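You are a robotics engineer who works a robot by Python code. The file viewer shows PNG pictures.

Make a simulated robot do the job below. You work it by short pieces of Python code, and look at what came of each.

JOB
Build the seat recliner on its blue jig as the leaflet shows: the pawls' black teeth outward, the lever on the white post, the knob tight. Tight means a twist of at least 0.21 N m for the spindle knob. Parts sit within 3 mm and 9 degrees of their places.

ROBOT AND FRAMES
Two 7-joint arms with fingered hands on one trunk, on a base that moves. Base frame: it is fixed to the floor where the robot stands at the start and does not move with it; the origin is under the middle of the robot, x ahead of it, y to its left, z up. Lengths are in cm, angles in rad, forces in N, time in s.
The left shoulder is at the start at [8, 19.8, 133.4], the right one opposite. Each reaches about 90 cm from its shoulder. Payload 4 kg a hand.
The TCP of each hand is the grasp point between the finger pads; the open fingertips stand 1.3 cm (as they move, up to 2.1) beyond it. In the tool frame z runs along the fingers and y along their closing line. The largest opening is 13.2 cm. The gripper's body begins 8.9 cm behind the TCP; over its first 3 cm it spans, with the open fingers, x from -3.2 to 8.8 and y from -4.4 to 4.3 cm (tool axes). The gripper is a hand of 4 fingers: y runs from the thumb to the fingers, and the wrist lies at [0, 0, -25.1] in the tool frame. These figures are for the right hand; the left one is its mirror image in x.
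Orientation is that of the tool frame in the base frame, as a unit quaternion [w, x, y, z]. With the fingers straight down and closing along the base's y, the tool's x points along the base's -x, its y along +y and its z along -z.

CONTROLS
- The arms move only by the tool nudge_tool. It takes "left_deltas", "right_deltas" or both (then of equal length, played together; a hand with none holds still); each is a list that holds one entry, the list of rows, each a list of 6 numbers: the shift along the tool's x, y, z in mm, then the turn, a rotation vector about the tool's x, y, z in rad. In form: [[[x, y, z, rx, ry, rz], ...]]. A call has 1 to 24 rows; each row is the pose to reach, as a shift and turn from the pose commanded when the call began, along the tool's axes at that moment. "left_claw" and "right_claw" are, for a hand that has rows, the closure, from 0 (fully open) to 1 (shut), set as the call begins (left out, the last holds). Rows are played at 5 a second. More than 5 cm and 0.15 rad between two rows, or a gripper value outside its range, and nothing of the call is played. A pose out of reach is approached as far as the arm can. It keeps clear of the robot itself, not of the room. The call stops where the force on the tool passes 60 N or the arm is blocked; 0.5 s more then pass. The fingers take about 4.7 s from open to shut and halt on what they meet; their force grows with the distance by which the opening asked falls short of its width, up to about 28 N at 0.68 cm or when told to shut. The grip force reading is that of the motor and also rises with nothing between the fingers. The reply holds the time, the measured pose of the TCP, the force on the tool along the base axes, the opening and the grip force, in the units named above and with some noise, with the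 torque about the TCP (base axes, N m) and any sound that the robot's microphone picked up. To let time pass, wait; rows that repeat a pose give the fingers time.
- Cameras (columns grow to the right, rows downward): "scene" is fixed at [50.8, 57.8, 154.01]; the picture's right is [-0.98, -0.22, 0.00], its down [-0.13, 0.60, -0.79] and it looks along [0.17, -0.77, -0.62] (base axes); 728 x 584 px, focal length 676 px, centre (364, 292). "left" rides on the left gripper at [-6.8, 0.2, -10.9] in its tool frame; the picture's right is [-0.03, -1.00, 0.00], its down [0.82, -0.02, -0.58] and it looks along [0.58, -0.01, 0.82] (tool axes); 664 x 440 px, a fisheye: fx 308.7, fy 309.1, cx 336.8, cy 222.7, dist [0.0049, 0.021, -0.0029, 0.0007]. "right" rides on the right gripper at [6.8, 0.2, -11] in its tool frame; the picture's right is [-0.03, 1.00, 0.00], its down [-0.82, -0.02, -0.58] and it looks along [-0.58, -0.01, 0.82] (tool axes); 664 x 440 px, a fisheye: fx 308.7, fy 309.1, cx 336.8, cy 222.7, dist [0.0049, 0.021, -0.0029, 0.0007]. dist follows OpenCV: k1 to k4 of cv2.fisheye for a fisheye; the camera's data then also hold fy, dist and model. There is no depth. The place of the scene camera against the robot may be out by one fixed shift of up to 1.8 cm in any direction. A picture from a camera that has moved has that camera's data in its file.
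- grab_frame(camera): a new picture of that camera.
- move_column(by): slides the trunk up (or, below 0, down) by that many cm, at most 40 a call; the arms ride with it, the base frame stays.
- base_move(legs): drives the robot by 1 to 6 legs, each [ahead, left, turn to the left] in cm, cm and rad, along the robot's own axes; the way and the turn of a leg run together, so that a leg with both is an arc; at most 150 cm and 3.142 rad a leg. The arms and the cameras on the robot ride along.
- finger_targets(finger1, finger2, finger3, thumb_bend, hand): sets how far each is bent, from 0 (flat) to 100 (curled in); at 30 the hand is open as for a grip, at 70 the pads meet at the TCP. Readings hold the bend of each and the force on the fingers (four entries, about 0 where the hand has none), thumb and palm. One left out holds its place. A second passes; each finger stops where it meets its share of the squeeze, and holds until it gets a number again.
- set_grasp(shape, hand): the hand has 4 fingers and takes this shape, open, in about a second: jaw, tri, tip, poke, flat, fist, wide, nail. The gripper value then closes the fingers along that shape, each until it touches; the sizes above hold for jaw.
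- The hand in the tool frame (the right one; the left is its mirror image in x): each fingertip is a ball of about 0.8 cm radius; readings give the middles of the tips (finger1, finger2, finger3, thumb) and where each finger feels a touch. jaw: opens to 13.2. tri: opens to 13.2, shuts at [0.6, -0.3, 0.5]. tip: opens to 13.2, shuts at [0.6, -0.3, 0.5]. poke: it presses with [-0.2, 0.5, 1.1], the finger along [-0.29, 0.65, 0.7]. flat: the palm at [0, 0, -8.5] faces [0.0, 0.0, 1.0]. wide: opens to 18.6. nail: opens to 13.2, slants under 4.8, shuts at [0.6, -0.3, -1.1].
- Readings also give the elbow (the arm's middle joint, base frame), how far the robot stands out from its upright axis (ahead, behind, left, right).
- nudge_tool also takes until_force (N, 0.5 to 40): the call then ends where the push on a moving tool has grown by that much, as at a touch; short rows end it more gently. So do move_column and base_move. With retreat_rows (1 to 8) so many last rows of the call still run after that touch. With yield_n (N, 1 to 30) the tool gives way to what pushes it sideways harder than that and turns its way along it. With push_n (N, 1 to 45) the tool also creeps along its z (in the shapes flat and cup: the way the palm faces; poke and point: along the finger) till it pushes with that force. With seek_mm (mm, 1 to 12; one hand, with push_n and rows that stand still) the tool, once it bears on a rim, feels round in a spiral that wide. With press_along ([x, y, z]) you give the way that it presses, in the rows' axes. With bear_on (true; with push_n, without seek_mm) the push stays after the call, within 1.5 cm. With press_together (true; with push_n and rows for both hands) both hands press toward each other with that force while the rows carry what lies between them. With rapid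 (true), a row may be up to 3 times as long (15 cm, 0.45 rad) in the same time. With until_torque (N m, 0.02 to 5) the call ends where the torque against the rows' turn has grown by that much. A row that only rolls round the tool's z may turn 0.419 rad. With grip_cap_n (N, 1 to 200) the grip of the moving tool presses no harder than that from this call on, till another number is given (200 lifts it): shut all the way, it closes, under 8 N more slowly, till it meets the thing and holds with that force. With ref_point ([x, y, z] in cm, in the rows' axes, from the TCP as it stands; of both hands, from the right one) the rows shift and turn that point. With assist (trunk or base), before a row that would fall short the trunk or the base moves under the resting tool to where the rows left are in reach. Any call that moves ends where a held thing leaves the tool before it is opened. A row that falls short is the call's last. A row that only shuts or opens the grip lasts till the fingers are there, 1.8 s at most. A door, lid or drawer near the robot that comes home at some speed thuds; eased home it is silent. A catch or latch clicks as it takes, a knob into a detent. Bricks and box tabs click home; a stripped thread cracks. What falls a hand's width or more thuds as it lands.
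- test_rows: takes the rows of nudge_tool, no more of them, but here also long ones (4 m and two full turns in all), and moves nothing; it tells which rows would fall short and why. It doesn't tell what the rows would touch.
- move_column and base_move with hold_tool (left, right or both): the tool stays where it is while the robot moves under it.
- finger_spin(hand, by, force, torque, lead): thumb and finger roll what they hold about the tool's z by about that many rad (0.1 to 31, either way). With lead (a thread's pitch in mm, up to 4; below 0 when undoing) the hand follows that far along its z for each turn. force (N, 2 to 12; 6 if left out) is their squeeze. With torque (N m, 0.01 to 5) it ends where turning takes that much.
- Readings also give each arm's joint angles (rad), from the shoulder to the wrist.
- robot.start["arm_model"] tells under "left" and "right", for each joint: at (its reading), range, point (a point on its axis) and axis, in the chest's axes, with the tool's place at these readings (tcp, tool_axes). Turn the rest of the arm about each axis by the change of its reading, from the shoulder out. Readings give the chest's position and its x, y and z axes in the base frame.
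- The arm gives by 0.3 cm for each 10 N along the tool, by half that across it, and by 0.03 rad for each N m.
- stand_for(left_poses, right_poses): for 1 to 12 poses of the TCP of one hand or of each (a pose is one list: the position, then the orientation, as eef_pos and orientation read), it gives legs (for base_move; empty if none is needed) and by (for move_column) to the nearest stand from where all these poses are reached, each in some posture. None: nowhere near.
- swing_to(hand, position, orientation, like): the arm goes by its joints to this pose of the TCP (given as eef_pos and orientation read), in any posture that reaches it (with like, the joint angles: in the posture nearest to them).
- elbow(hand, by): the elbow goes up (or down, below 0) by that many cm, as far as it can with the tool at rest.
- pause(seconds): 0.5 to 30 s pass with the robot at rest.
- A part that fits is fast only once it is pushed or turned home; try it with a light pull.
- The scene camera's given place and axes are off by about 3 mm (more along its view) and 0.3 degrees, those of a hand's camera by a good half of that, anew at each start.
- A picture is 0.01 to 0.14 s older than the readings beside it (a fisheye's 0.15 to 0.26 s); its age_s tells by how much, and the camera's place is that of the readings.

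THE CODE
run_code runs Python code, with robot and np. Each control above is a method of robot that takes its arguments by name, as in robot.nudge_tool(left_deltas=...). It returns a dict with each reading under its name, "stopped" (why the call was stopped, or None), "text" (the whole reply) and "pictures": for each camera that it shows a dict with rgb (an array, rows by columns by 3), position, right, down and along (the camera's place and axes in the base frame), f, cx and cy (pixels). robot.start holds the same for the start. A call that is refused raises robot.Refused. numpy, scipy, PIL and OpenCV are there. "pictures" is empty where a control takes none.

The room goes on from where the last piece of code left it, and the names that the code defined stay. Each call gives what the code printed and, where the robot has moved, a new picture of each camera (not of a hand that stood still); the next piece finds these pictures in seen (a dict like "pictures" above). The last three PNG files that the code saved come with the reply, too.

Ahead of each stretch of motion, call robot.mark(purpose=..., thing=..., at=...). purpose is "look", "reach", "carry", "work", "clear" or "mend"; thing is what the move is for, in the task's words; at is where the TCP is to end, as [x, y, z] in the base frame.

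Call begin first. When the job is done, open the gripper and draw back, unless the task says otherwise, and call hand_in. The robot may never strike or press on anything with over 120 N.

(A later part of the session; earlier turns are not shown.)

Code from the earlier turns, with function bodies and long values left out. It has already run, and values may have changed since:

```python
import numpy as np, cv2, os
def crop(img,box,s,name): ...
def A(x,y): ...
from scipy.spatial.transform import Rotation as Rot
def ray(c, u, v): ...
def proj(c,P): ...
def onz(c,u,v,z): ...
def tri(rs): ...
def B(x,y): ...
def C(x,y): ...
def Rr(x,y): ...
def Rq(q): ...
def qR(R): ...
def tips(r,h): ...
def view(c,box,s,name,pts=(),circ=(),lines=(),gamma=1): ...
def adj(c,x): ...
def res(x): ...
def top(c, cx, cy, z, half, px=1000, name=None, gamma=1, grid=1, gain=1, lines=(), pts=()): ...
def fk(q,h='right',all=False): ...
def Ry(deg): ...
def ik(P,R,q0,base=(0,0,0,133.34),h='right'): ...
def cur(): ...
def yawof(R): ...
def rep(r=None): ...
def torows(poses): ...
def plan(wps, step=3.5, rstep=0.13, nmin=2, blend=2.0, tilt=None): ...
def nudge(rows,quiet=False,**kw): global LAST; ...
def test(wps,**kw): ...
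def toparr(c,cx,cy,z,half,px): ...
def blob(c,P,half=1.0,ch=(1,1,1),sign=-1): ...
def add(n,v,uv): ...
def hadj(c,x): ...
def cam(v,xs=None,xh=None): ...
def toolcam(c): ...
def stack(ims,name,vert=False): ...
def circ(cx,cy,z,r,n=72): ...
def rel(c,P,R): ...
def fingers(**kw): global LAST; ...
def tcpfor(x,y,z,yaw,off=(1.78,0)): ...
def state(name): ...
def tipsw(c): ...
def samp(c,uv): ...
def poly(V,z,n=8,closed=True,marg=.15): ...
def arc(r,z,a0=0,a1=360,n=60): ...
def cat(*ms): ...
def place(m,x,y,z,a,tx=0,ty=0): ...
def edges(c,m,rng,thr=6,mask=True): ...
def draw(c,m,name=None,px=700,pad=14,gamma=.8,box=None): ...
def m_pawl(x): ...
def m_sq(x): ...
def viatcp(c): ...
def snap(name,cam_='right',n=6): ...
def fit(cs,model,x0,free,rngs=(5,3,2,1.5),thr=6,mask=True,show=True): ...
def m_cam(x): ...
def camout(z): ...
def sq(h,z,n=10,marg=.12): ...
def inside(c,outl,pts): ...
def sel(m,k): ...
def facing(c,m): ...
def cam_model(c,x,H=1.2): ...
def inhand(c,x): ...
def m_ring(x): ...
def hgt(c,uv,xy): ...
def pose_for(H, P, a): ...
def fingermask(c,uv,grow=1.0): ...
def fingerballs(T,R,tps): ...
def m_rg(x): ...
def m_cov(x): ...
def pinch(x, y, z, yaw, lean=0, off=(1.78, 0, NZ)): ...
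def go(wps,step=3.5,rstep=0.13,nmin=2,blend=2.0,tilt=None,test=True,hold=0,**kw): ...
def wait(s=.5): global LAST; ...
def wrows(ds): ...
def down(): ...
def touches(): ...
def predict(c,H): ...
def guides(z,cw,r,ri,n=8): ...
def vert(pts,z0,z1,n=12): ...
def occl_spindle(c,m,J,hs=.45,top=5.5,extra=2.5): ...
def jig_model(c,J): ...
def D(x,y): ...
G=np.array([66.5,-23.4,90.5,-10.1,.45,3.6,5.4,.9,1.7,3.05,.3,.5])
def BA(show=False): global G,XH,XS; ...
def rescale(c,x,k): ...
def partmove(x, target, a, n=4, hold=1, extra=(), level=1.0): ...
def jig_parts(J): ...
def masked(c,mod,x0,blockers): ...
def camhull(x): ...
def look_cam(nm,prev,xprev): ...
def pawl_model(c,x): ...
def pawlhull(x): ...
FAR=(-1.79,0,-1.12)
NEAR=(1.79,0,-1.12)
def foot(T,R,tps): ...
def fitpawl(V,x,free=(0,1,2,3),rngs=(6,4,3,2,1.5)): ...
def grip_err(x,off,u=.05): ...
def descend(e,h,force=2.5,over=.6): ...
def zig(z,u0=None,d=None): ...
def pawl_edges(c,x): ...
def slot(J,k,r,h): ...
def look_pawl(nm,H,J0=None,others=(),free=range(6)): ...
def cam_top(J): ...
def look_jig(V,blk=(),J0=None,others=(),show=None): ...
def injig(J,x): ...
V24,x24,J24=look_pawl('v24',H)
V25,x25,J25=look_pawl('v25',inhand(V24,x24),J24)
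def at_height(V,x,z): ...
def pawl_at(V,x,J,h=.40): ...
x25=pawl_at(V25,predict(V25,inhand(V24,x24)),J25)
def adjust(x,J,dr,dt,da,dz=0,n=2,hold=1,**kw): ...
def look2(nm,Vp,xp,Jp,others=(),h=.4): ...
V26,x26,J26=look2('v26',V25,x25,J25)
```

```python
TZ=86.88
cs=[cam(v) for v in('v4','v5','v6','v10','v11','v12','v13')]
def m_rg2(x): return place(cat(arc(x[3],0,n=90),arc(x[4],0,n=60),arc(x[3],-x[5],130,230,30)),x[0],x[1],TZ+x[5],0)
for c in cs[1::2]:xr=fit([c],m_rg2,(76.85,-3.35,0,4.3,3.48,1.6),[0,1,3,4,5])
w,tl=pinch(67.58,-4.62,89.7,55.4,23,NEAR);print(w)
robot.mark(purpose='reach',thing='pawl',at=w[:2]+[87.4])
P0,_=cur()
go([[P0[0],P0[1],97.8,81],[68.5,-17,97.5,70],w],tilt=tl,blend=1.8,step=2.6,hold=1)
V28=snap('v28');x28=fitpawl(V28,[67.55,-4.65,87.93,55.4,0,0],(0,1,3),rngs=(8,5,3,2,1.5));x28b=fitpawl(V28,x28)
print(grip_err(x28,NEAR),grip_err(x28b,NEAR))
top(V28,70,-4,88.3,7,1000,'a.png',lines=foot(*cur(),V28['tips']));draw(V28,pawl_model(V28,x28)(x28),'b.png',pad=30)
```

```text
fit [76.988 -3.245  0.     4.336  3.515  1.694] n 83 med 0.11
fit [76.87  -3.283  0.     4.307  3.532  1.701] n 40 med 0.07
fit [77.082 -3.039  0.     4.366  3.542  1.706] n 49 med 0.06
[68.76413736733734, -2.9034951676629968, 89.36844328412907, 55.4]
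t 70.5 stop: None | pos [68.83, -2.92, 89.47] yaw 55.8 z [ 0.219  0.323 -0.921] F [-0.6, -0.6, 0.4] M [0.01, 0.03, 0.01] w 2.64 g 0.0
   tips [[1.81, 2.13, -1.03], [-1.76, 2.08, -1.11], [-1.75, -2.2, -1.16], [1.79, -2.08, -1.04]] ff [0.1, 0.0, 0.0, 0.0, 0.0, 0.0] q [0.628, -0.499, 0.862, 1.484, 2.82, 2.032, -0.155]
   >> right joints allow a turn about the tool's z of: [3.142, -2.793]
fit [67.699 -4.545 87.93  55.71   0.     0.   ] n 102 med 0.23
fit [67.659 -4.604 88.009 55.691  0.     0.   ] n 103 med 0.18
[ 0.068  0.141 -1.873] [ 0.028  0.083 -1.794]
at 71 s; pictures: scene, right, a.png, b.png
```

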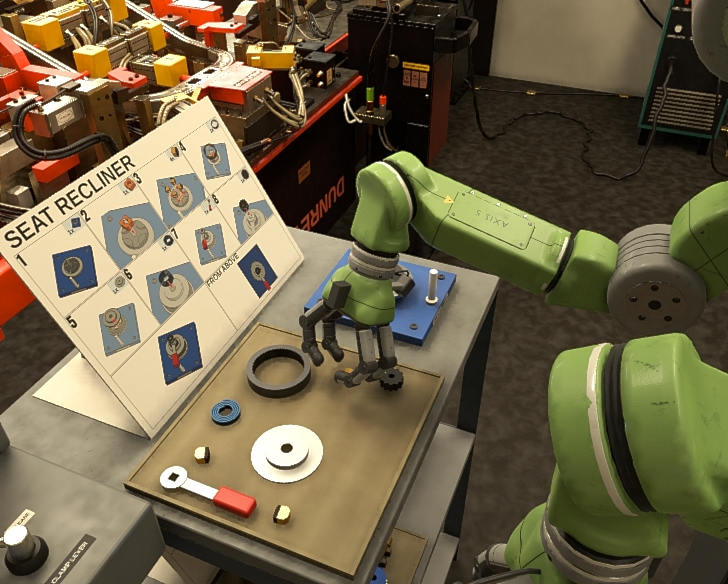

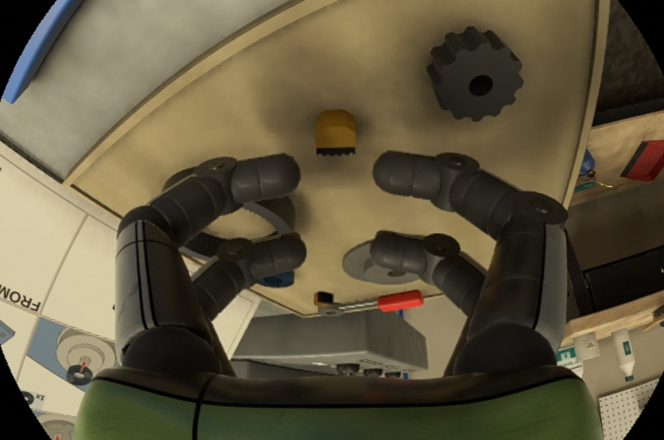

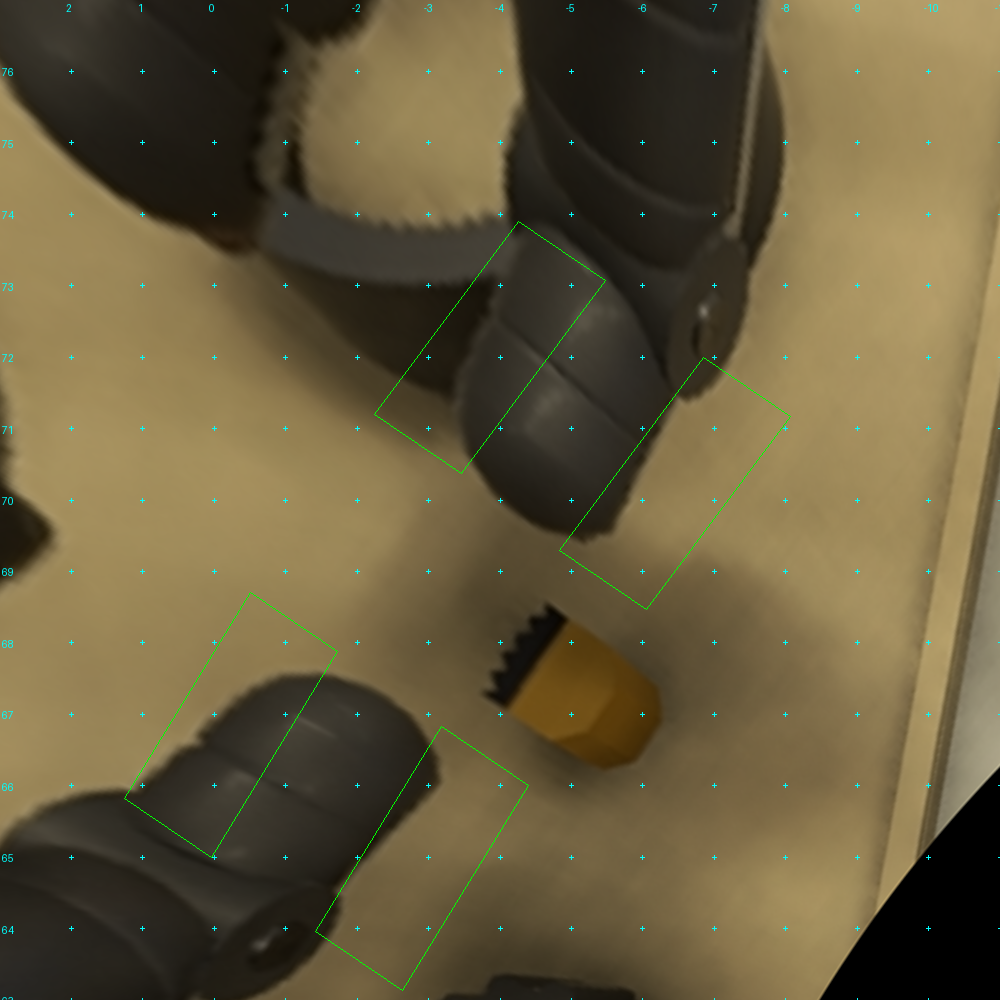

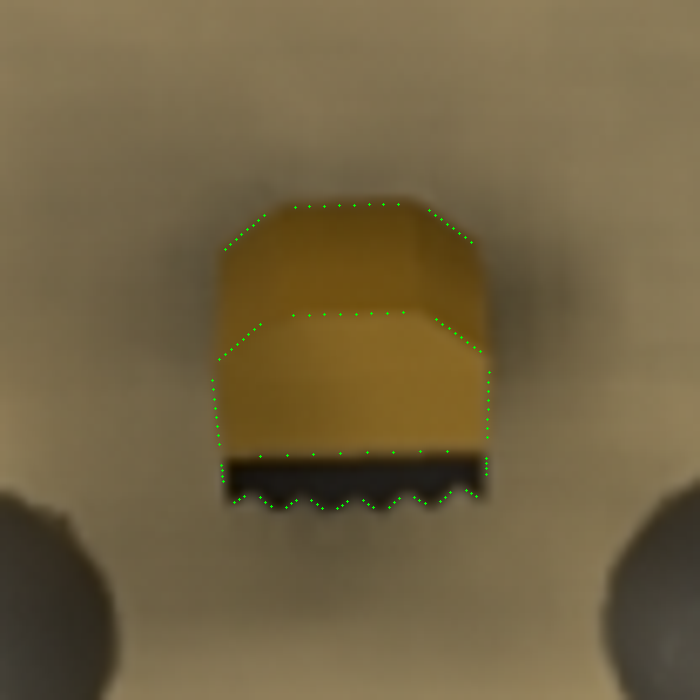

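```python
def grasp_pawl(nm,x,off,e,h,cap=7):
    descend(e,h)
    V=snap(nm+'a');y=fitpawl(V,x,(0,1,3));y=fitpawl(V,y);g=grip_err(y,off);tz=(cur()[0]+cur()[1].apply(off))[2];print('err',g,'tip z',tz,touches())
    if tz>87.95 or np.hypot(*g[:2])>.35:
        draw(V,pawl_model(V,y)(y),'b.png',pad=30);return V,y,False
    nudge([[0,0,0,0,0,0]]*2,push_n=3,press_along=down(),quiet=True)
    nudge([[0,0,0,0,0,0]]*3,right_claw=1.0,grip_cap_n=cap,push_n=3,press_along=down())
    V=snap(nm+'b');y=fitpawl(V,y);print('inhand',inhand(V,y)[0],grip_err(y,off))
    draw(V,pawl_model(V,y)(y),'b.png',pad=30);return V,y,True
V29,x29,ok=grasp_pawl('v29',x28,NEAR,(.04,.1),2.0);print(ok)
```

```text
t 72.9 stop: stopped in row 9 (right hand): the force on the tool changed by as much as was asked; the commanded pose now lies on the row's line, as far along as the tool got | pos [68.75, -2.83, 87.63] yaw 56.0 z [ 0.217  0.322 -0.922] F [0.1, 0.5, 1.2] M [0.01, 0.02, 0.0] w 2.64 g 0.1
   tips [[1.78, 2.23, -1.11], [-1.76, 2.08, -1.11], [-1.75, -2.2, -1.16], [1.79, -2.08, -1.04]] ff [0.6, 0.0, 0.1, 0.0, 0.1, 0.0] q [0.623, -0.478, 0.815, 1.459, 2.855, 1.96, -0.131]
   >> right_touch: [[2.34, 1.75, -0.27], -, -, -]
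   >> right joints allow a turn about the tool's z of: [3.142, -2.793]
   >> stopped in row 9 (right hand): the force on the tool changed by as much as was asked; the commanded pose now lies on the row's line, as far along as the tool got
fit [67.69  -4.491 87.93  55.863  0.     0.   ] n 110 med 0.30
fit [67.525 -4.704 88.161 55.388  0.     0.   ] n 110 med 0.21
err [-0.03  -0.106  0.194] tip z 87.9669747509567 [array([66.03, -3.72, 86.97]), None, None, None]
False
at 73 s; pictures: scene, right, b.png
```

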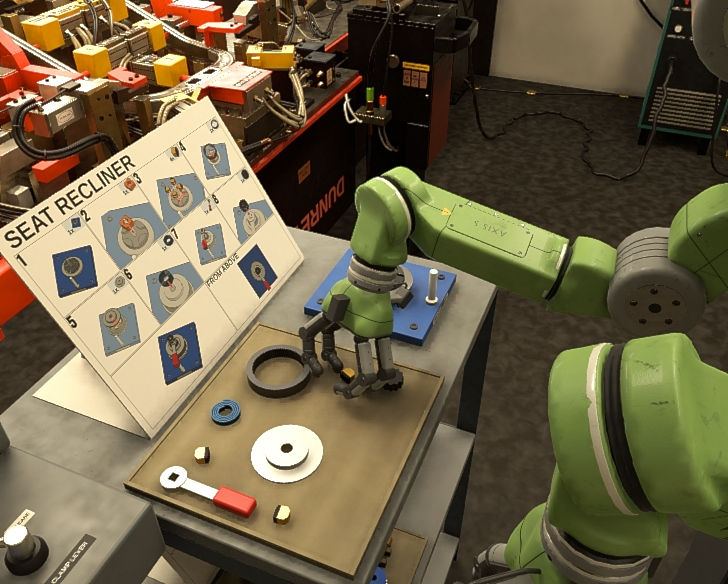

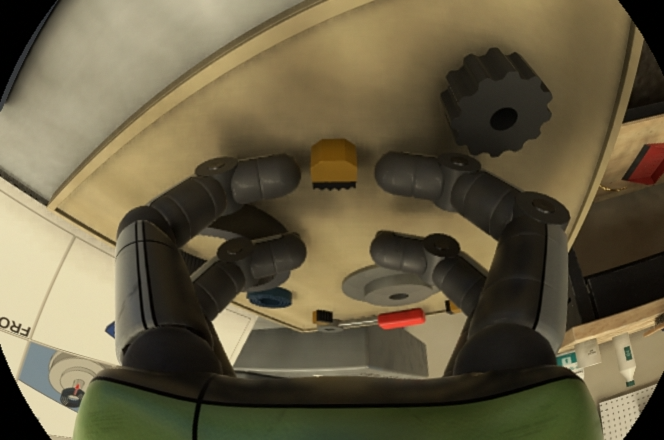

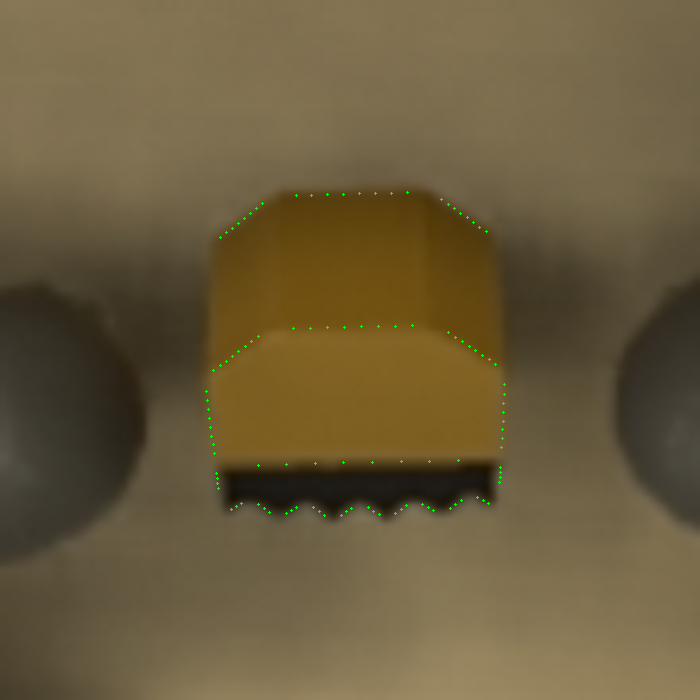

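```python
def pinch_lift(nm,y,off,push=4,cap=7):
    nudge([[0,0,0,0,0,0]]*2,push_n=push,press_along=down(),quiet=True)
    nudge([[0,0,0,0,0,0]]*3,right_claw=1.0,grip_cap_n=cap,push_n=push,press_along=down())
    V=snap(nm+'b');y=fitpawl(V,y);print('inhand',inhand(V,y)[0],grip_err(y,off));return V,y
def lift_check(nm,V,y,off):
    nudge(wrows([(0,0,z) for z in(.4,1.0,1.6,1.9,1.9)]))
    V2_=snap(nm+'c');y2=fitpawl(V2_,predict(V2_,inhand(V,y)),range(6));print('inhand',inhand(V2_,y2)[0],grip_err(y2,off))
    uv=proj(V,y[:3]).astype(int);bx=(uv[0]-45,uv[1]-50,uv[0]+45,uv[1]+40)
    stack([draw(V,pawl_model(V,y)(y),box=bx),draw(V2_,pawl_model(V2_,y2)(y2),box=bx)],'a.png');return V2_,y2
V29,x29=pinch_lift('v29',x29,NEAR)
robot.mark(purpose='carry',thing='pawl',at=[67.6,-19.2,91.6])
V30,x30=lift_check('v29',V29,x29,NEAR)
```

```text
t 75.8 stop: None | pos [68.92, -2.78, 87.32] yaw 56.0 z [ 0.222  0.318 -0.922] F [0.5, -1.7, 3.6] M [-0.05, 0.04, 0.0] w 0.64 g 7.0
   tips [[1.79, 1.31, -1.12], [-1.77, 0.53, -1.07], [-1.81, -0.57, -1.14], [1.79, -1.41, -1.11]] ff [8.6, 0.1, 0.0, 0.0, 9.2, 0.0] q [0.621, -0.475, 0.81, 1.456, 2.857, 1.951, -0.129]
   >> left_mean force: [0.18, 0.02, -0.03]
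   >> right_mean force: [0.28, -0.32, 3.88]
   >> right_touch: [[1.9, 0.77, -0.94], -, -, [1.97, -0.86, -1.08]]
   >> right joints allow a turn about the tool's z of: [3.142, -2.793]
fit [67.601 -4.713 88.053 54.973  0.     0.   ] n 63 med 0.13
inhand [ 1.873  0.004 -1.582] [-0.12  -0.168  0.394]
t 76.9 stop: None | pos [68.85, -2.69, 89.11] yaw 55.8 z [ 0.22   0.321 -0.921] F [-0.1, 0.2, -0.3] M [-0.01, -0.02, -0.03] w 0.58 g 2.8
   tips [[1.75, 1.32, -1.09], [-1.77, 0.53, -1.07], [-1.8, -0.69, -1.07], [1.78, -1.47, -1.1]] ff [3.5, 0.0, 0.1, 0.0, 3.5, 0.1] q [0.62, -0.489, 0.848, 1.478, 2.827, 2.016, -0.143]
   >> right_touch: [[1.83, 0.69, -1.06], -, -, [1.85, -0.93, -1.1]]
   >> right joints allow a turn about the tool's z of: [3.142, -2.793]
fit [67.541 -4.617 89.757 54.377 -0.931 -0.494] n 63 med 0.11
inhand [ 1.894 -0.001 -1.503] [-0.108 -0.162  0.313]
at 77 s; pictures: scene, right, a.png
```

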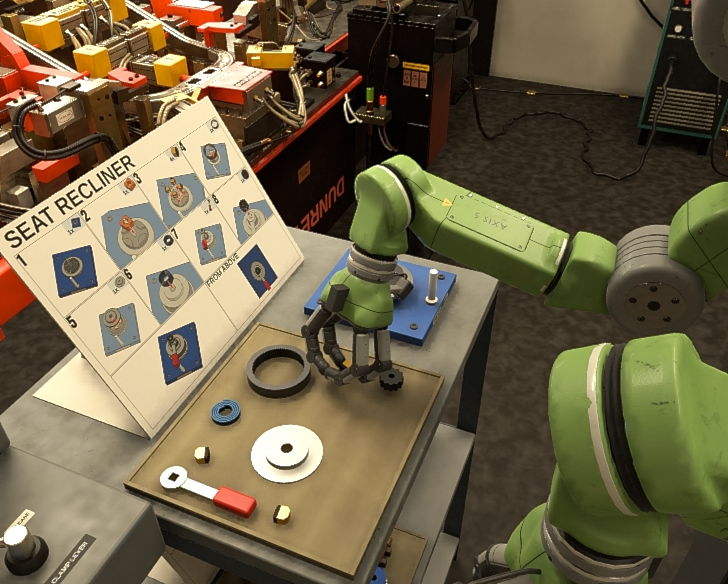

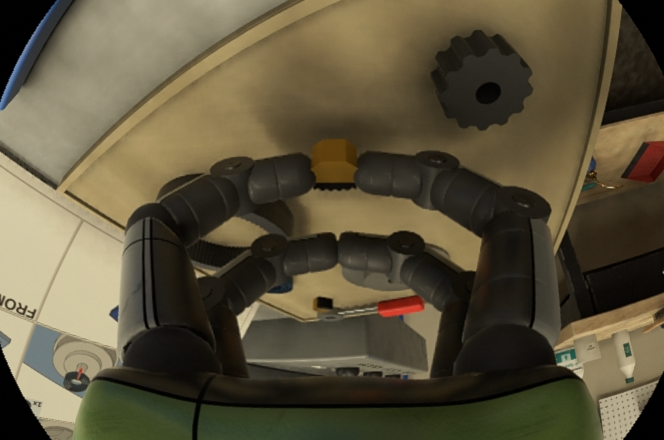

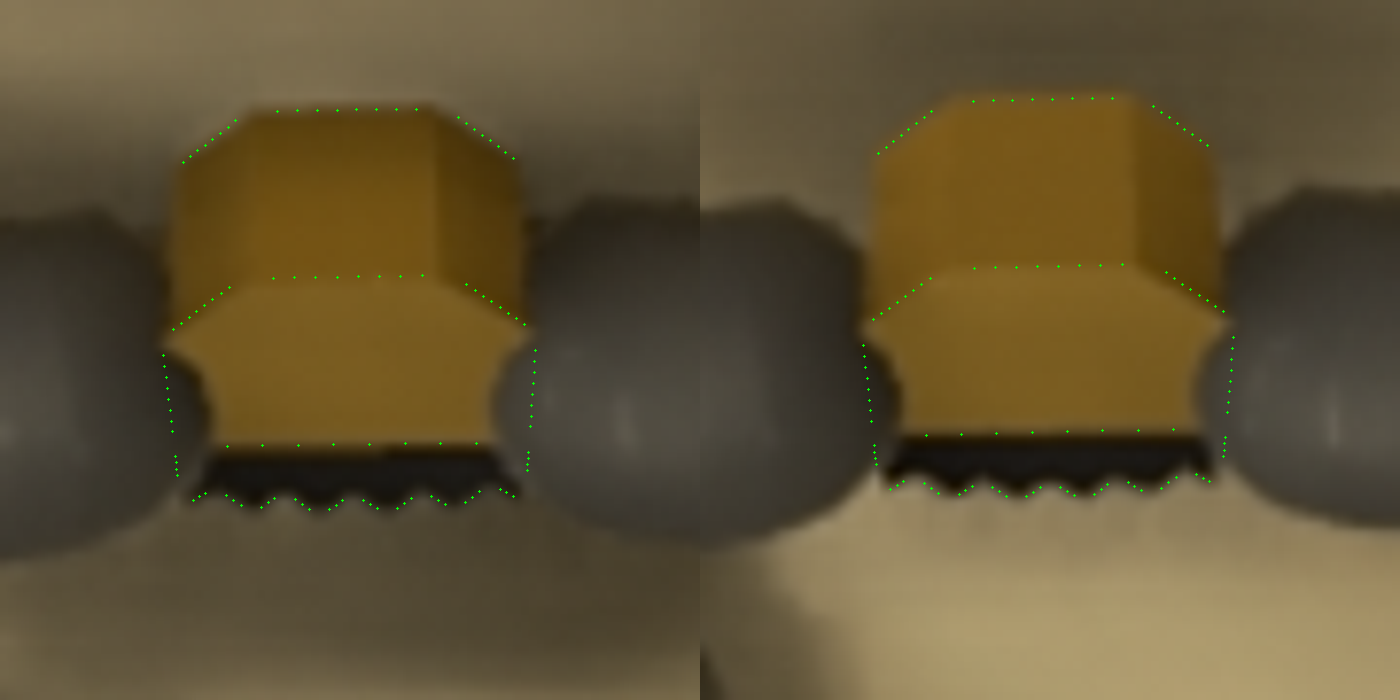

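```python
JG=np.array([66.79,-23.69,90.68,-10.1])
H=inhand(V30,x30);P,a=slot(JG,1,2.65,1.5);w,tl=pose_for(H,P,a);print(w,tl)
go([[68.7,-7,93.7,62],[w[0]+.2,w[1]+1.5,93.9,w[3]-1],w],tilt=tl,blend=3,step=1.8,hold=2)
V31,x31,J31=look_pawl('v31',H,others=[-1])
```

```text
[67.5957707033463, -18.770955706096114, 92.59770529116278, 81.18281841111383] [ 0.406 -0.048  0.   ]
t 80.0 stop: None | pos [67.44, -18.79, 92.69] yaw 81.1 z [ 0.047  0.396 -0.917] F [-0.1, -0.2, 0.1] M [0.0, 0.01, -0.03] w 0.58 g 2.8
   tips [[1.75, 1.32, -1.09], [-1.77, 0.53, -1.07], [-1.8, -0.69, -1.07], [1.78, -1.47, -1.1]] ff [3.5, 0.0, 0.0, 0.0, 3.4, 0.0] q [1.058, -0.279, 1.133, 0.939, 2.524, 2.539, -1.312]
   >> left_mean force: [0.42, 0.04, 0.01]
   >> right_mean force: [0.15, -0.25, -0.23]
   >> right_touch: [[1.85, 0.69, -1.1], -, -, [1.81, -0.93, -1.09]]
   >> right joints allow a turn about the tool's z of: [4.538, -1.745]
fit [ 66.901 -20.426  92.738  77.781   5.706  -8.164] n 60 med 0.26
inhand [ 1.54   0.286 -0.718]
fit [ 66.648 -23.749  90.803 -10.332] n 234 med 0.35
pawl in jig {'top': array([3.314, 0.348, 1.935]), 'bottom': array([3.443, 0.221, 0.905]), 'ang': np.float64(-1.9), 'tilt': array([-7. , -7.1,  0. ])}
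at 80 s; pictures: scene, right, a.png
```

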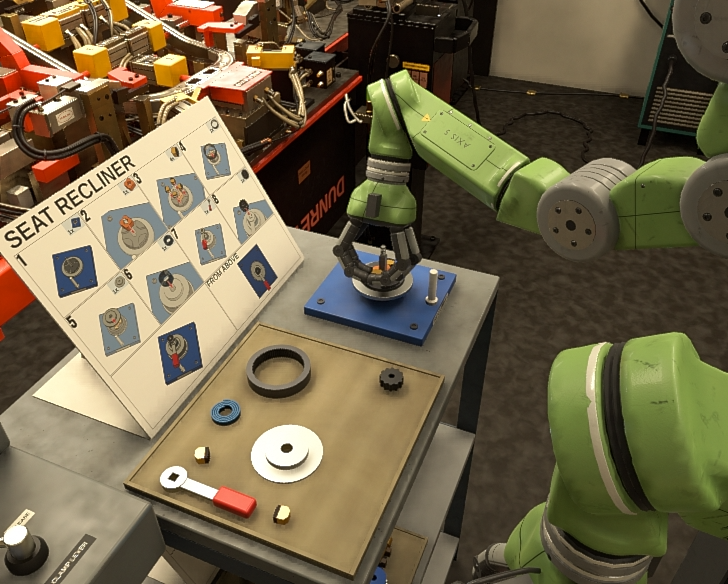

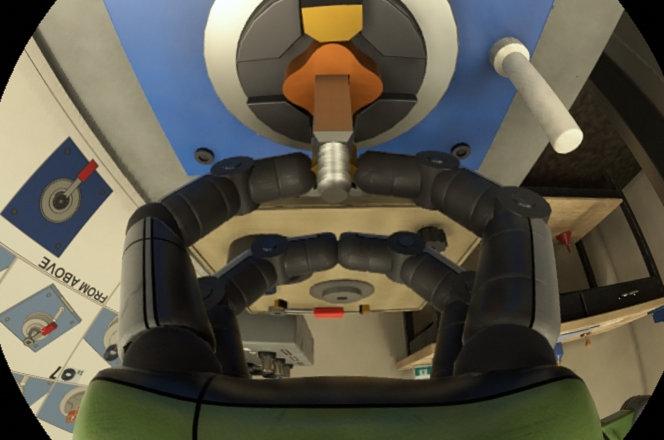

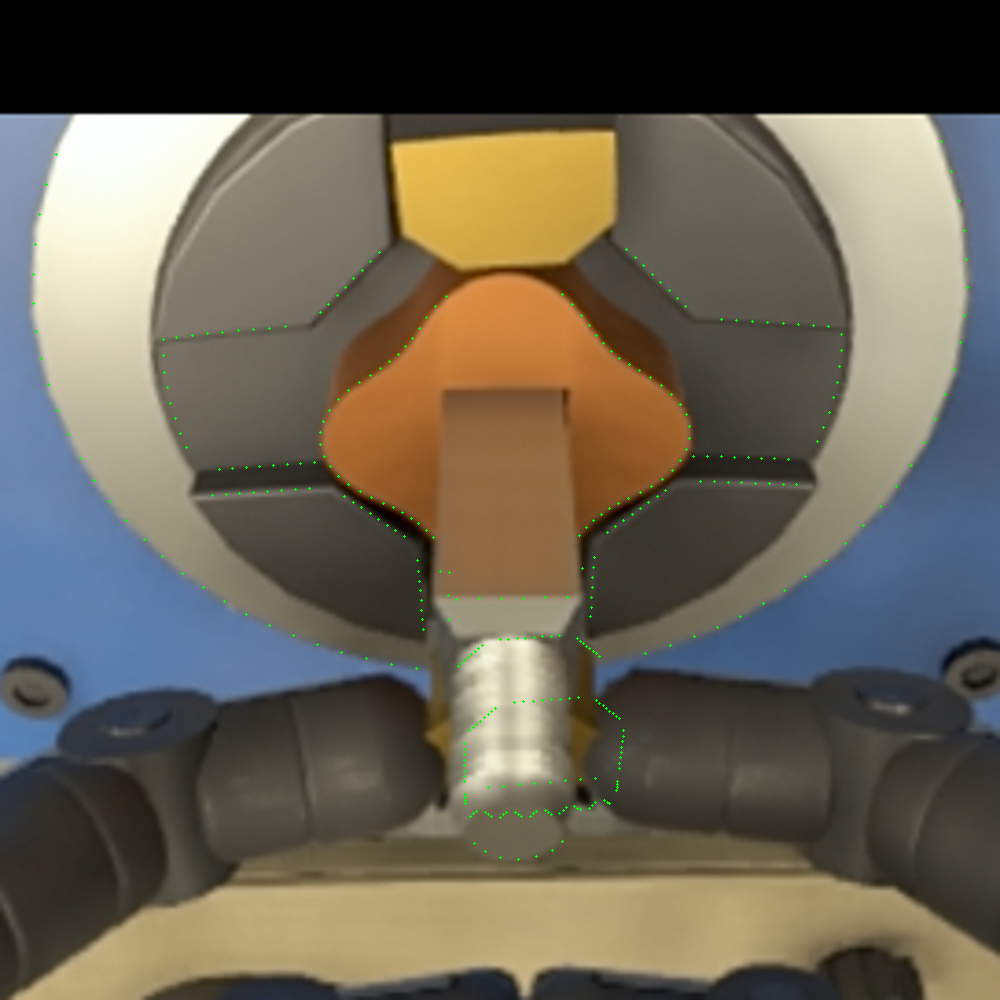

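```python
x31=predict(V31,H);print(injig(J31,x31))
bx=(290,120,380,210)
stack([draw(V30,pawl_model(V30,x30)(x30),box=bx),draw(V31,pawl_model(V31,x31)(x31),box=bx)],'a.png')
S31=snap('s31','scene');view(S31,(345,235,420,305),14,'b.png',gamma=.6)
```

```text
{'top': array([2.686, 0.033, 2.51 ]), 'bottom': array([2.687, 0.034, 1.465]), 'ang': np.float64(0.2), 'tilt': array([ 0. , -0.1,  0. ])}
at 80 s; pictures: a.png, b.png
```

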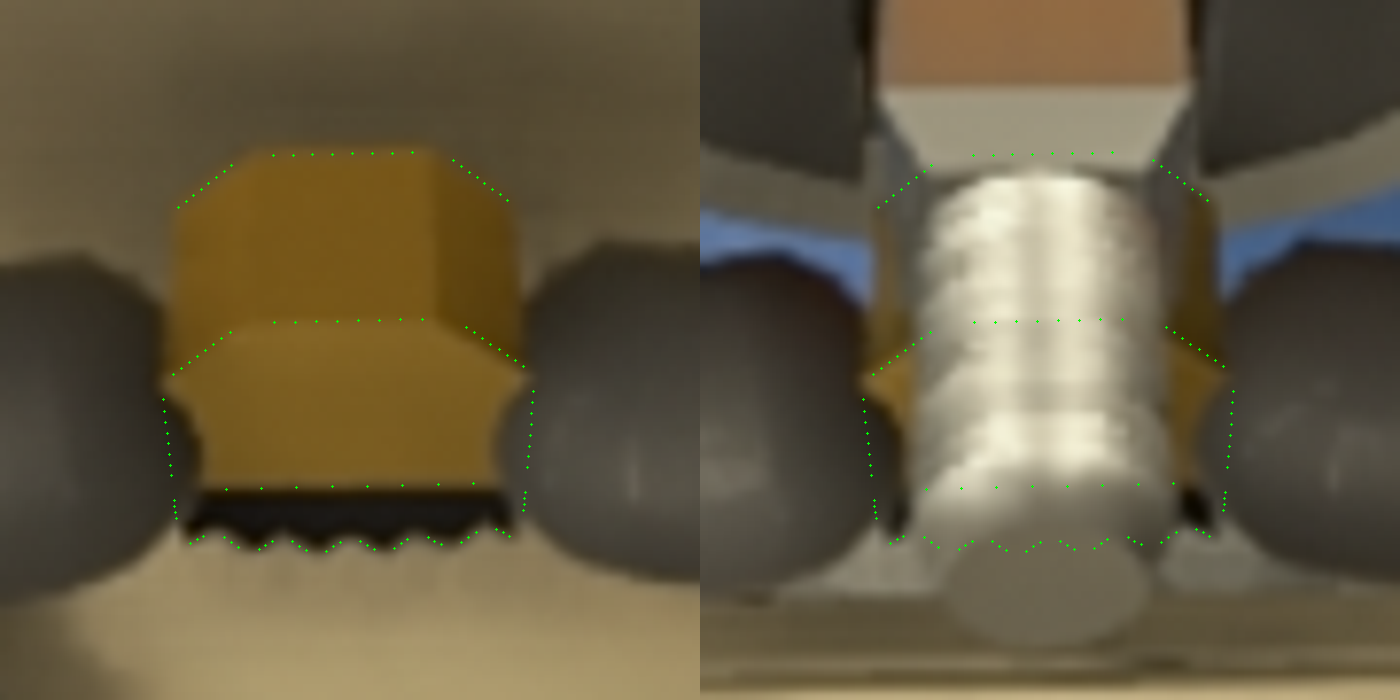

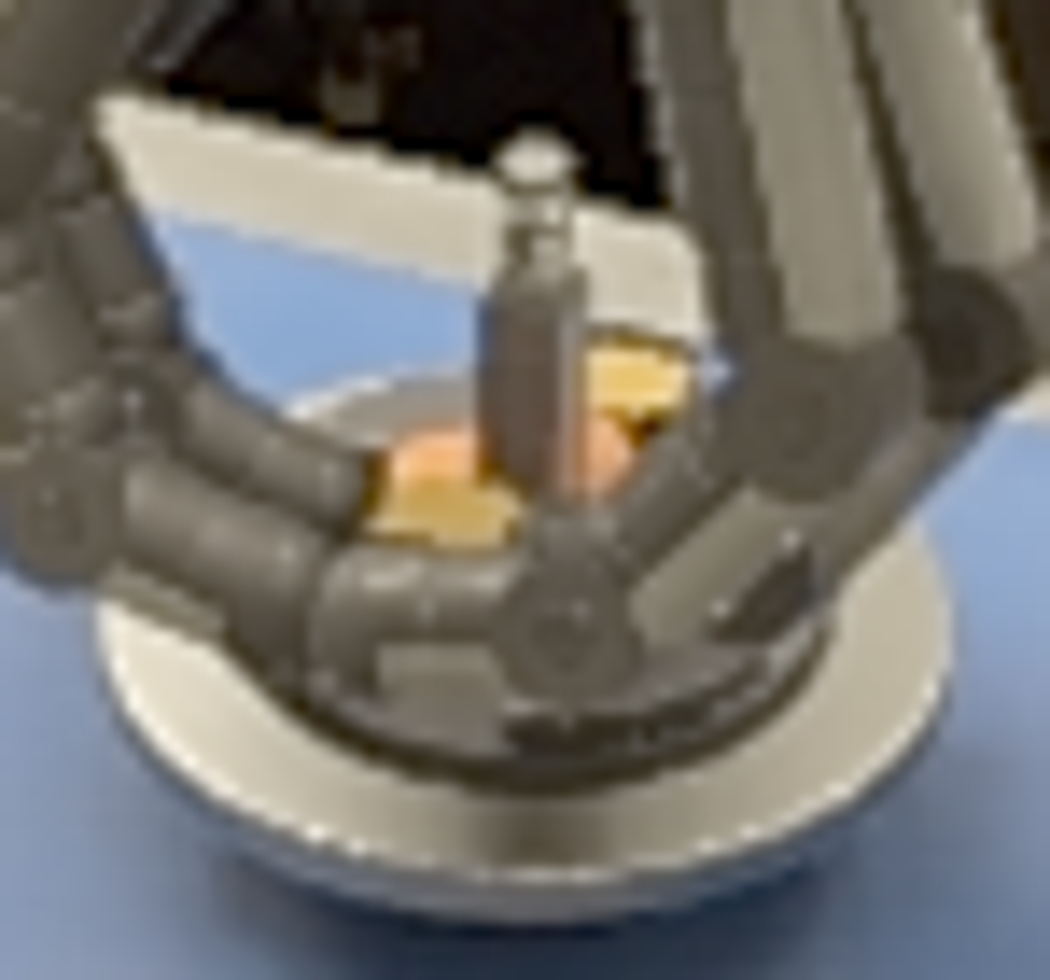

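```python
def jvec(J,k,dr,dt):return Rot.from_euler('z',J[3]+90*k,degrees=True).apply([dr,dt,0])
descend(jvec(J31,1,-.17,-.033),1.05)
V32=snap('v32');x32=predict(V32,H);J32=look_jig(V32,[pawlhull(x32)],J31,[-1],show=pawl_model(V32,x32)(x32));print(injig(J32,x32));print(injig(J32,at_height(V32,x32,J32[2]+1.445)))
draw(V32,cat(pawl_model(V32,x32)(x32),place(guides(G[10],G[7],3.4,G[8],20),*J32)),'b.png',box=bx,px=900,gamma=.55)
```

```text
t 81.8 stop: stopped in row 7 (right hand): the force on the tool changed by as much as was asked; the commanded pose now lies on the row's line, as far along as the tool got | pos [67.46, -19.1, 91.67] yaw 81.2 z [ 0.048  0.395 -0.917] F [0.9, -0.1, -0.6] M [-0.01, -0.01, 0.0] w 0.56 g 3.8
   tips [[1.79, 1.41, -1.07], [-1.77, 0.53, -1.07], [-1.84, -0.6, -1.07], [1.81, -1.32, -1.14]] ff [4.2, 0.0, 0.2, 0.0, 4.4, 0.0] q [1.065, -0.265, 1.098, 0.941, 2.545, 2.506, -1.299]
   >> right_touch: [[1.82, 0.77, -1.2], -, -, [1.88, -0.92, -0.89]]
   >> right joints allow a turn about the tool's z of: [4.538, -1.745]
   >> stopped in row 7 (right hand): the force on the tool changed by as much as was asked; the commanded pose now lies on the row's line, as far along as the tool got
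fit [ 66.743 -23.779  90.731 -10.24 ] n 169 med 0.28
{'top': array([2.398, 0.052, 1.565]), 'bottom': array([2.398, 0.05 , 0.52 ]), 'ang': np.float64(0.2), 'tilt': array([-0.1, -0. ,  0. ])}
{'top': array([2.54 , 0.054, 1.445]), 'bottom': array([2.541, 0.052, 0.4  ]), 'ang': np.float64(0.2), 'tilt': array([-0.1, -0. ,  0. ])}
at 82 s; pictures: scene, right, a.png, b.png
```

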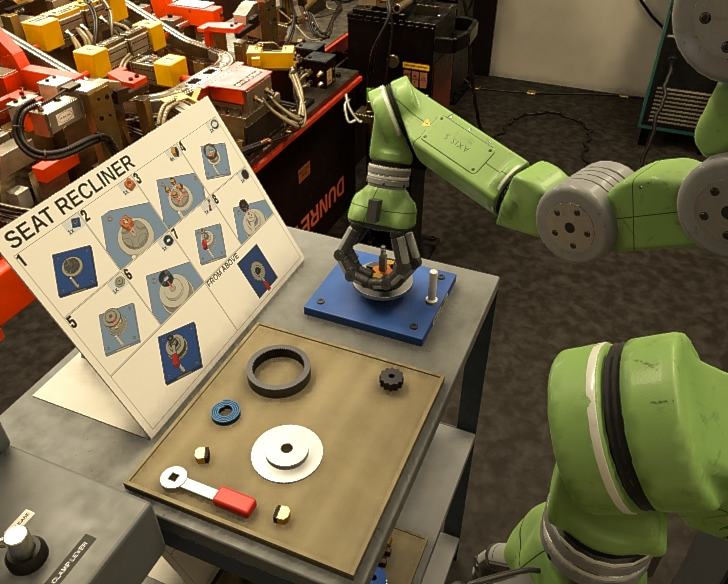

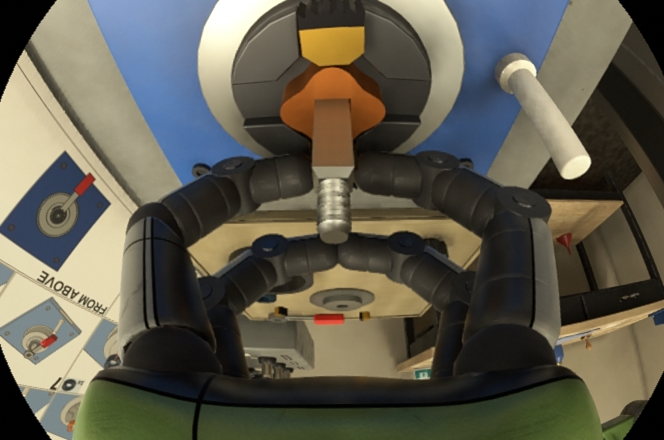

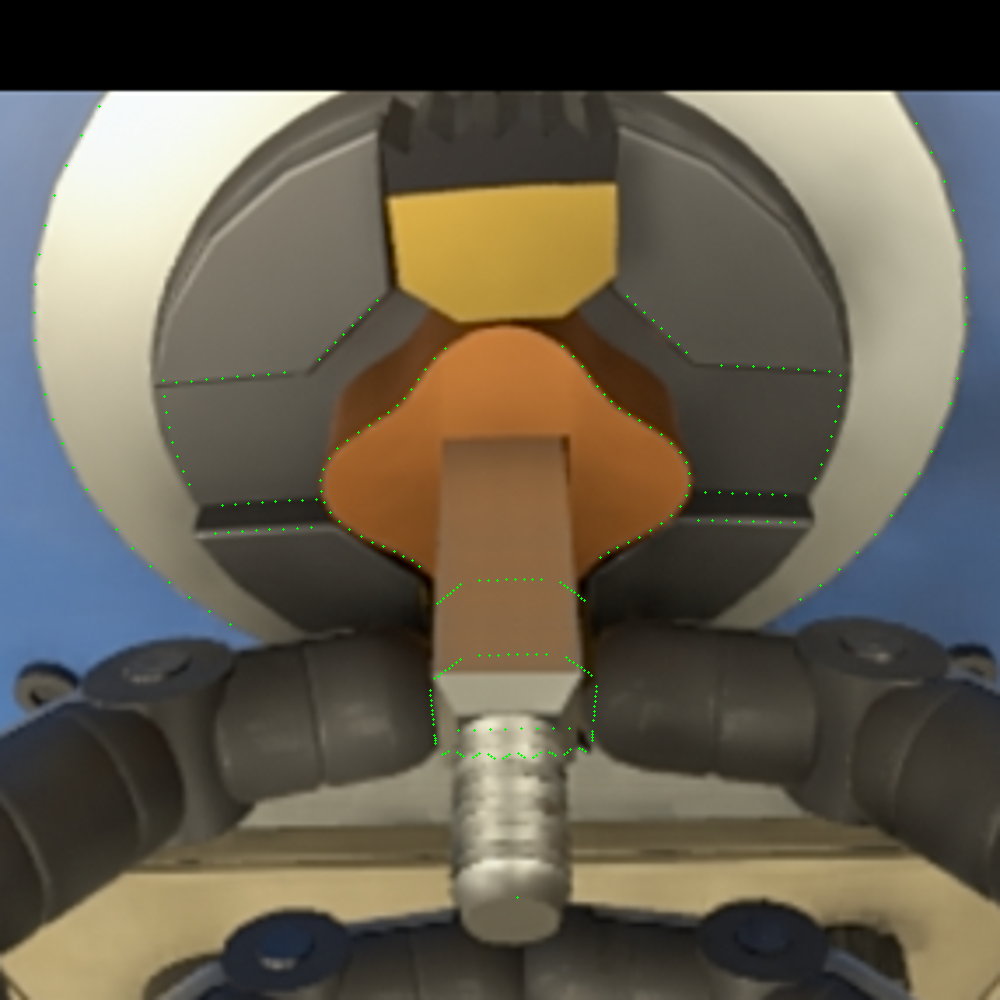

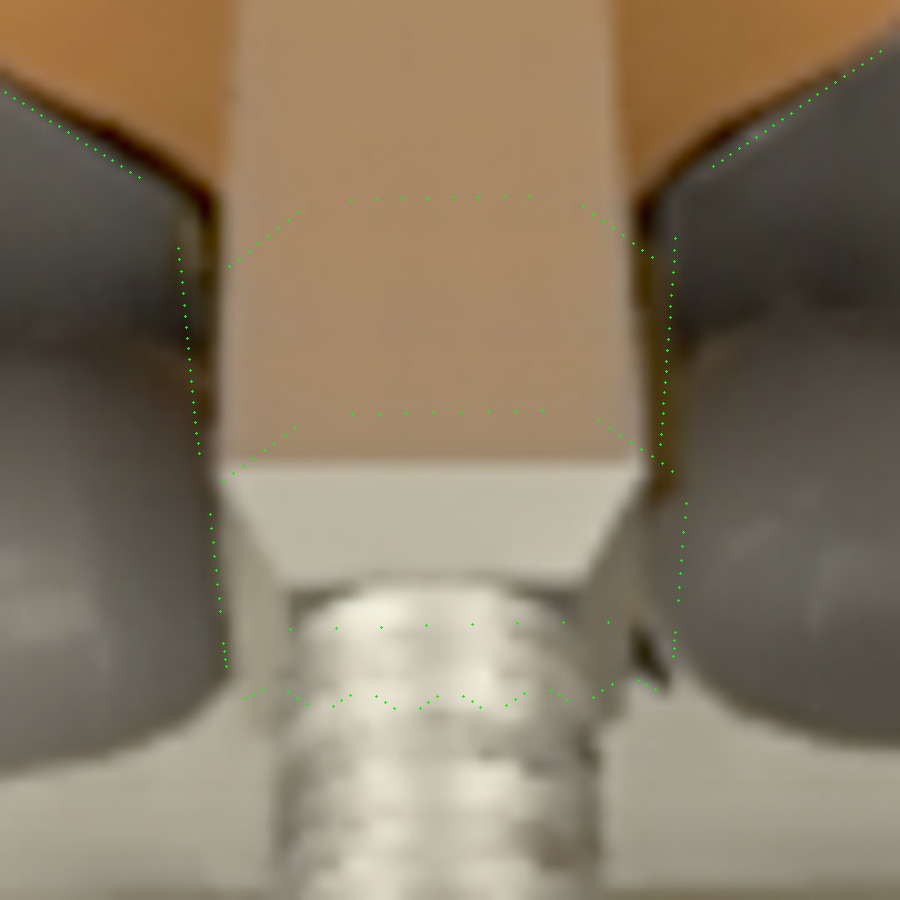

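```python
adjust(x32,J32,-.11,-.06,0,n=1,hold=1)
V=snap('v33');x=predict(V,H);J=look_jig(V,[pawlhull(x)],J32,[-1]);r_=injig(J,at_height(V,x,J[2]+1.445));print(r_)
if abs(r_['bottom'][1])<.05:
    robot.mark(purpose='clear',thing='pawl',at=[68.2,-15,95])
    o=jvec(J32,1,1,0)
    nudge(wrows([o*r+[0,0,z] for r,z in((0,0),(0,0),(0,0),(0,.3),(.1,1.1),(.9,2.0),(2.2,2.6),(3.3,2.9),(3.7,3.0))]),right_claw=0.80)
    V34=snap('v34');J34=look_jig(V34,[],J32,[-1,1]);S34=snap('s34','scene');view(S34,(345,235,420,305),14,'b.png',gamma=.6)
```

```text
t 82.6 stop: None | pos [67.49, -19.14, 91.68] yaw 81.1 z [ 0.049  0.395 -0.917] F [0.0, -0.2, 1.0] M [-0.01, 0.01, 0.02] w 0.59 g 3.2
   tips [[1.79, 1.41, -1.07], [-1.77, 0.53, -1.07], [-1.84, -0.6, -1.07], [1.77, -1.51, -1.12]] ff [3.4, 0.0, 0.1, 0.0, 3.7, 0.1] q [1.065, -0.262, 1.096, 0.939, 2.546, 2.506, -1.3]
   >> right_touch: [[1.83, 0.71, -1.12], -, -, [1.89, -0.96, -1.01]]
   >> right joints allow a turn about the tool's z of: [4.538, -1.745]
fit [ 66.722 -23.746  90.745 -11.136] n 171 med 0.29
{'top': array([2.472, 0.035, 1.445]), 'bottom': array([2.472, 0.034, 0.4  ]), 'ang': np.float64(0.9), 'tilt': array([-0.1, -0. ,  0. ])}
t 85.7 stop: None | pos [68.28, -15.53, 94.78] yaw 81.1 z [ 0.05   0.394 -0.918] F [0.0, -0.3, -0.1] M [-0.01, -0.01, 0.02] w 2.52 g 0.0
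   tips [[1.78, 2.14, -1.14], [-1.75, 2.03, -1.1], [-1.78, -2.11, -1.15], [1.81, -2.16, -1.05]] ff [0.1, 0.0, 0.0, 0.0, 0.1, 0.0] q [0.981, -0.335, 1.187, 1.0, 2.496, 2.595, -1.257]
   >> right joints allow a turn about the tool's z of: [4.363, -1.92]
fit [ 66.56  -23.485  90.382 -15.887] n 18 med 0.28
at 86 s; pictures: scene, right, a.png, b.png
```

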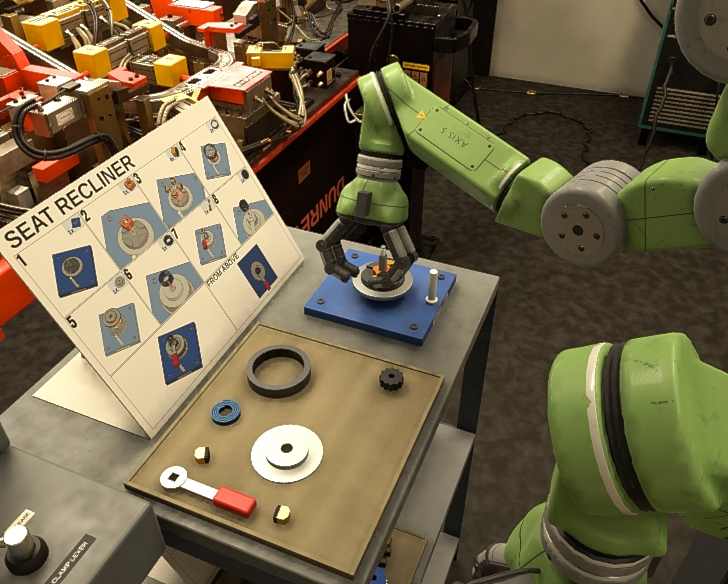

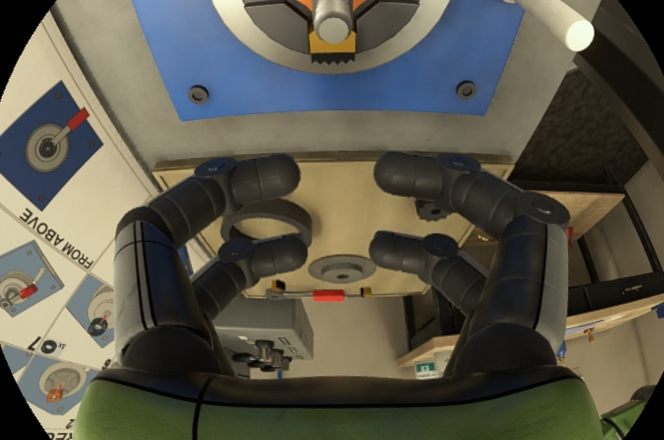

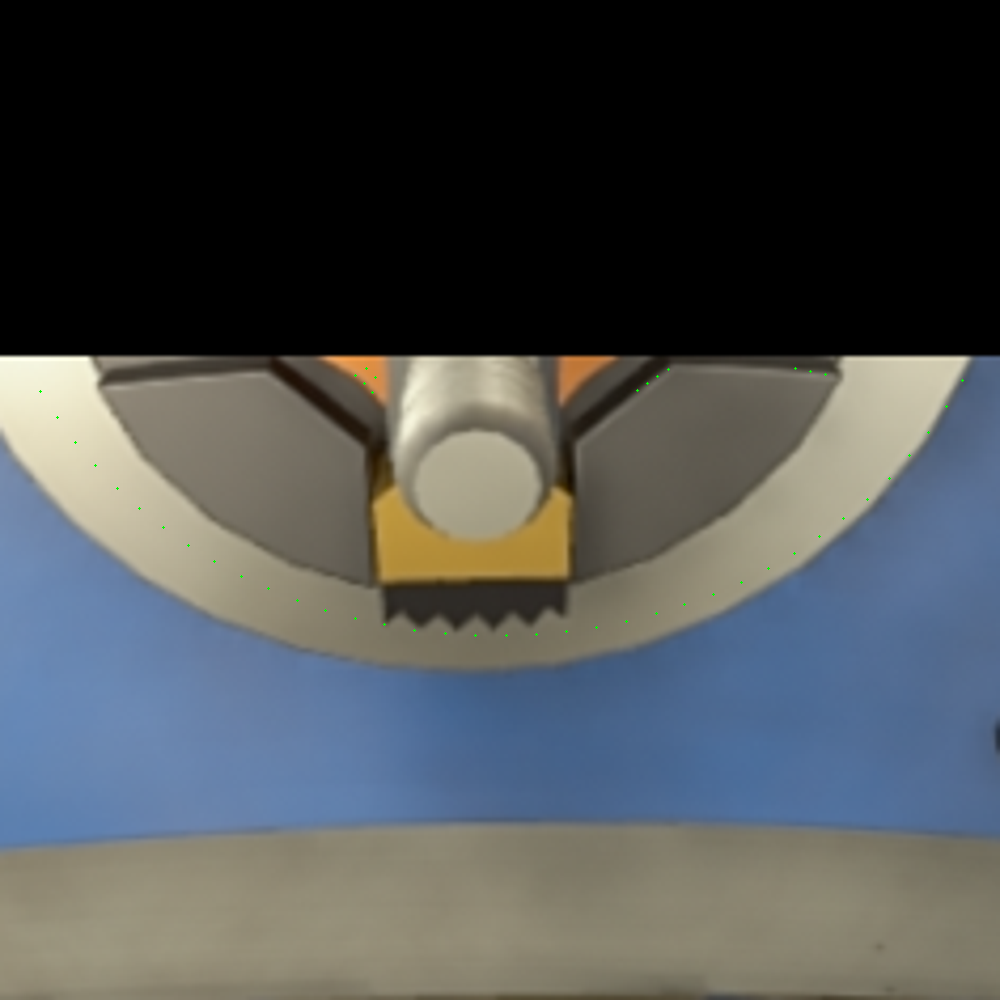

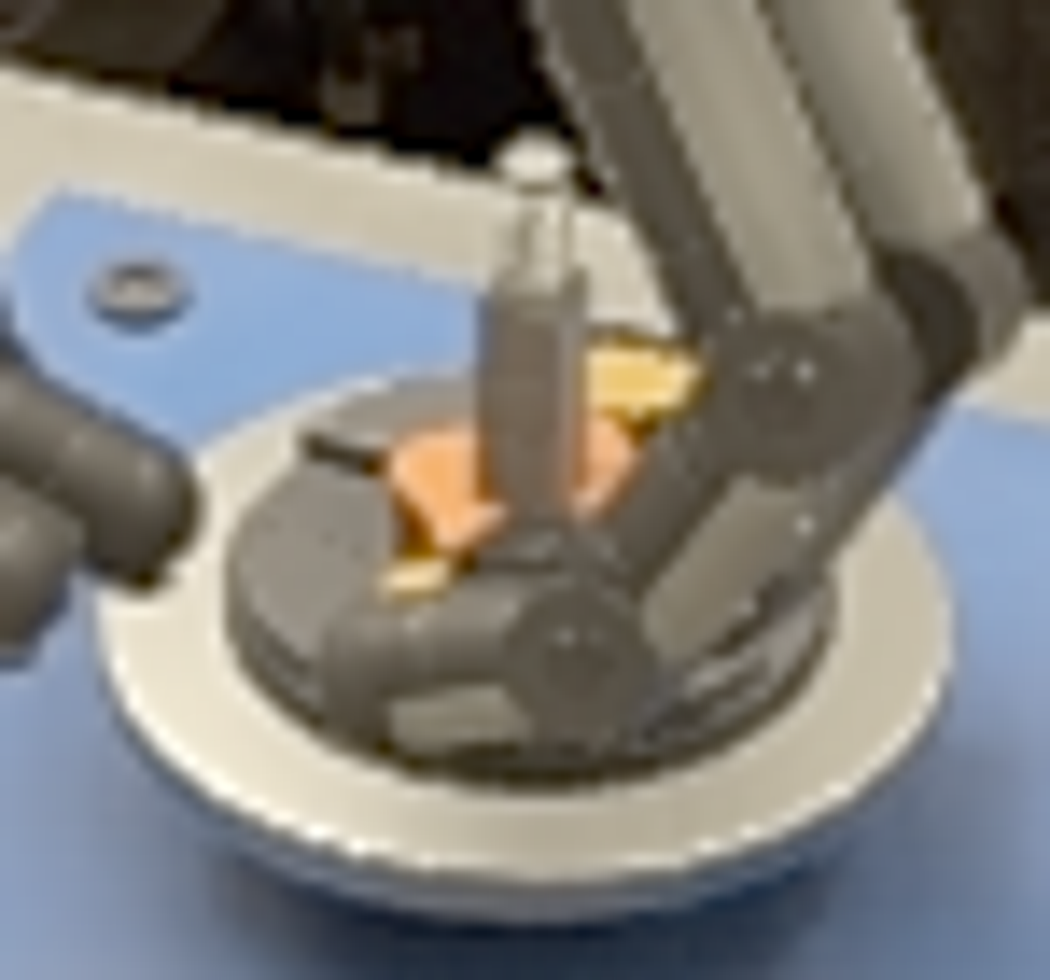

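```python
sc=cam('sc')
def pp(x,y,z,yaw,lean,off,op=2.05):
    w,tl=pinch(x,y,z,yaw,lean,off);R=Rot.from_rotvec(tl)*Ry(yaw)
    return foot(np.array(w[:3]),R,[[1.79,op,-1.12],[-1.79,op,-1.12],[-1.79,-op,-1.12],[1.79,-op,-1.12]])
x3=fit([sc],m_pawl,(81.3,11.9,88.15,-160,.84,1.15),[0,1,3]);x4=fit([sc],m_pawl,(69.3,17.6,88.15,0,.84,1.15),[0,1,3])
print(fit([sc],m_pawl,(67.5,-4.7,88.15,55,.84,1.15),[0,1,3]))
top(sc,76,13,87.9,10.5,1300,'a.png',lines=pp(*x3[:3],x3[3]+180,0,FAR)+pp(*x4[:3],x4[3],20,NEAR))
# rim height from the close picture
c=cam('v29a');view(c,(560,40,664,240),6,'b.png',gamma=.7)
view(V34,(0,60,160,440),3.5,'c.png',gamma=.9)
```

```text
fit [  81.238   11.848   88.15  -161.317    0.84     1.15 ] n 48 med 0.08
fit [69.449 17.461 88.15   0.036  0.84   1.15 ] n 48 med 0.11
fit [67.51  -4.816 88.15  56.473  0.84   1.15 ] n 48 med 0.06
[67.51  -4.816 88.15  56.473  0.84   1.15 ]
at 86 s; pictures: a.png, b.png, c.png
```

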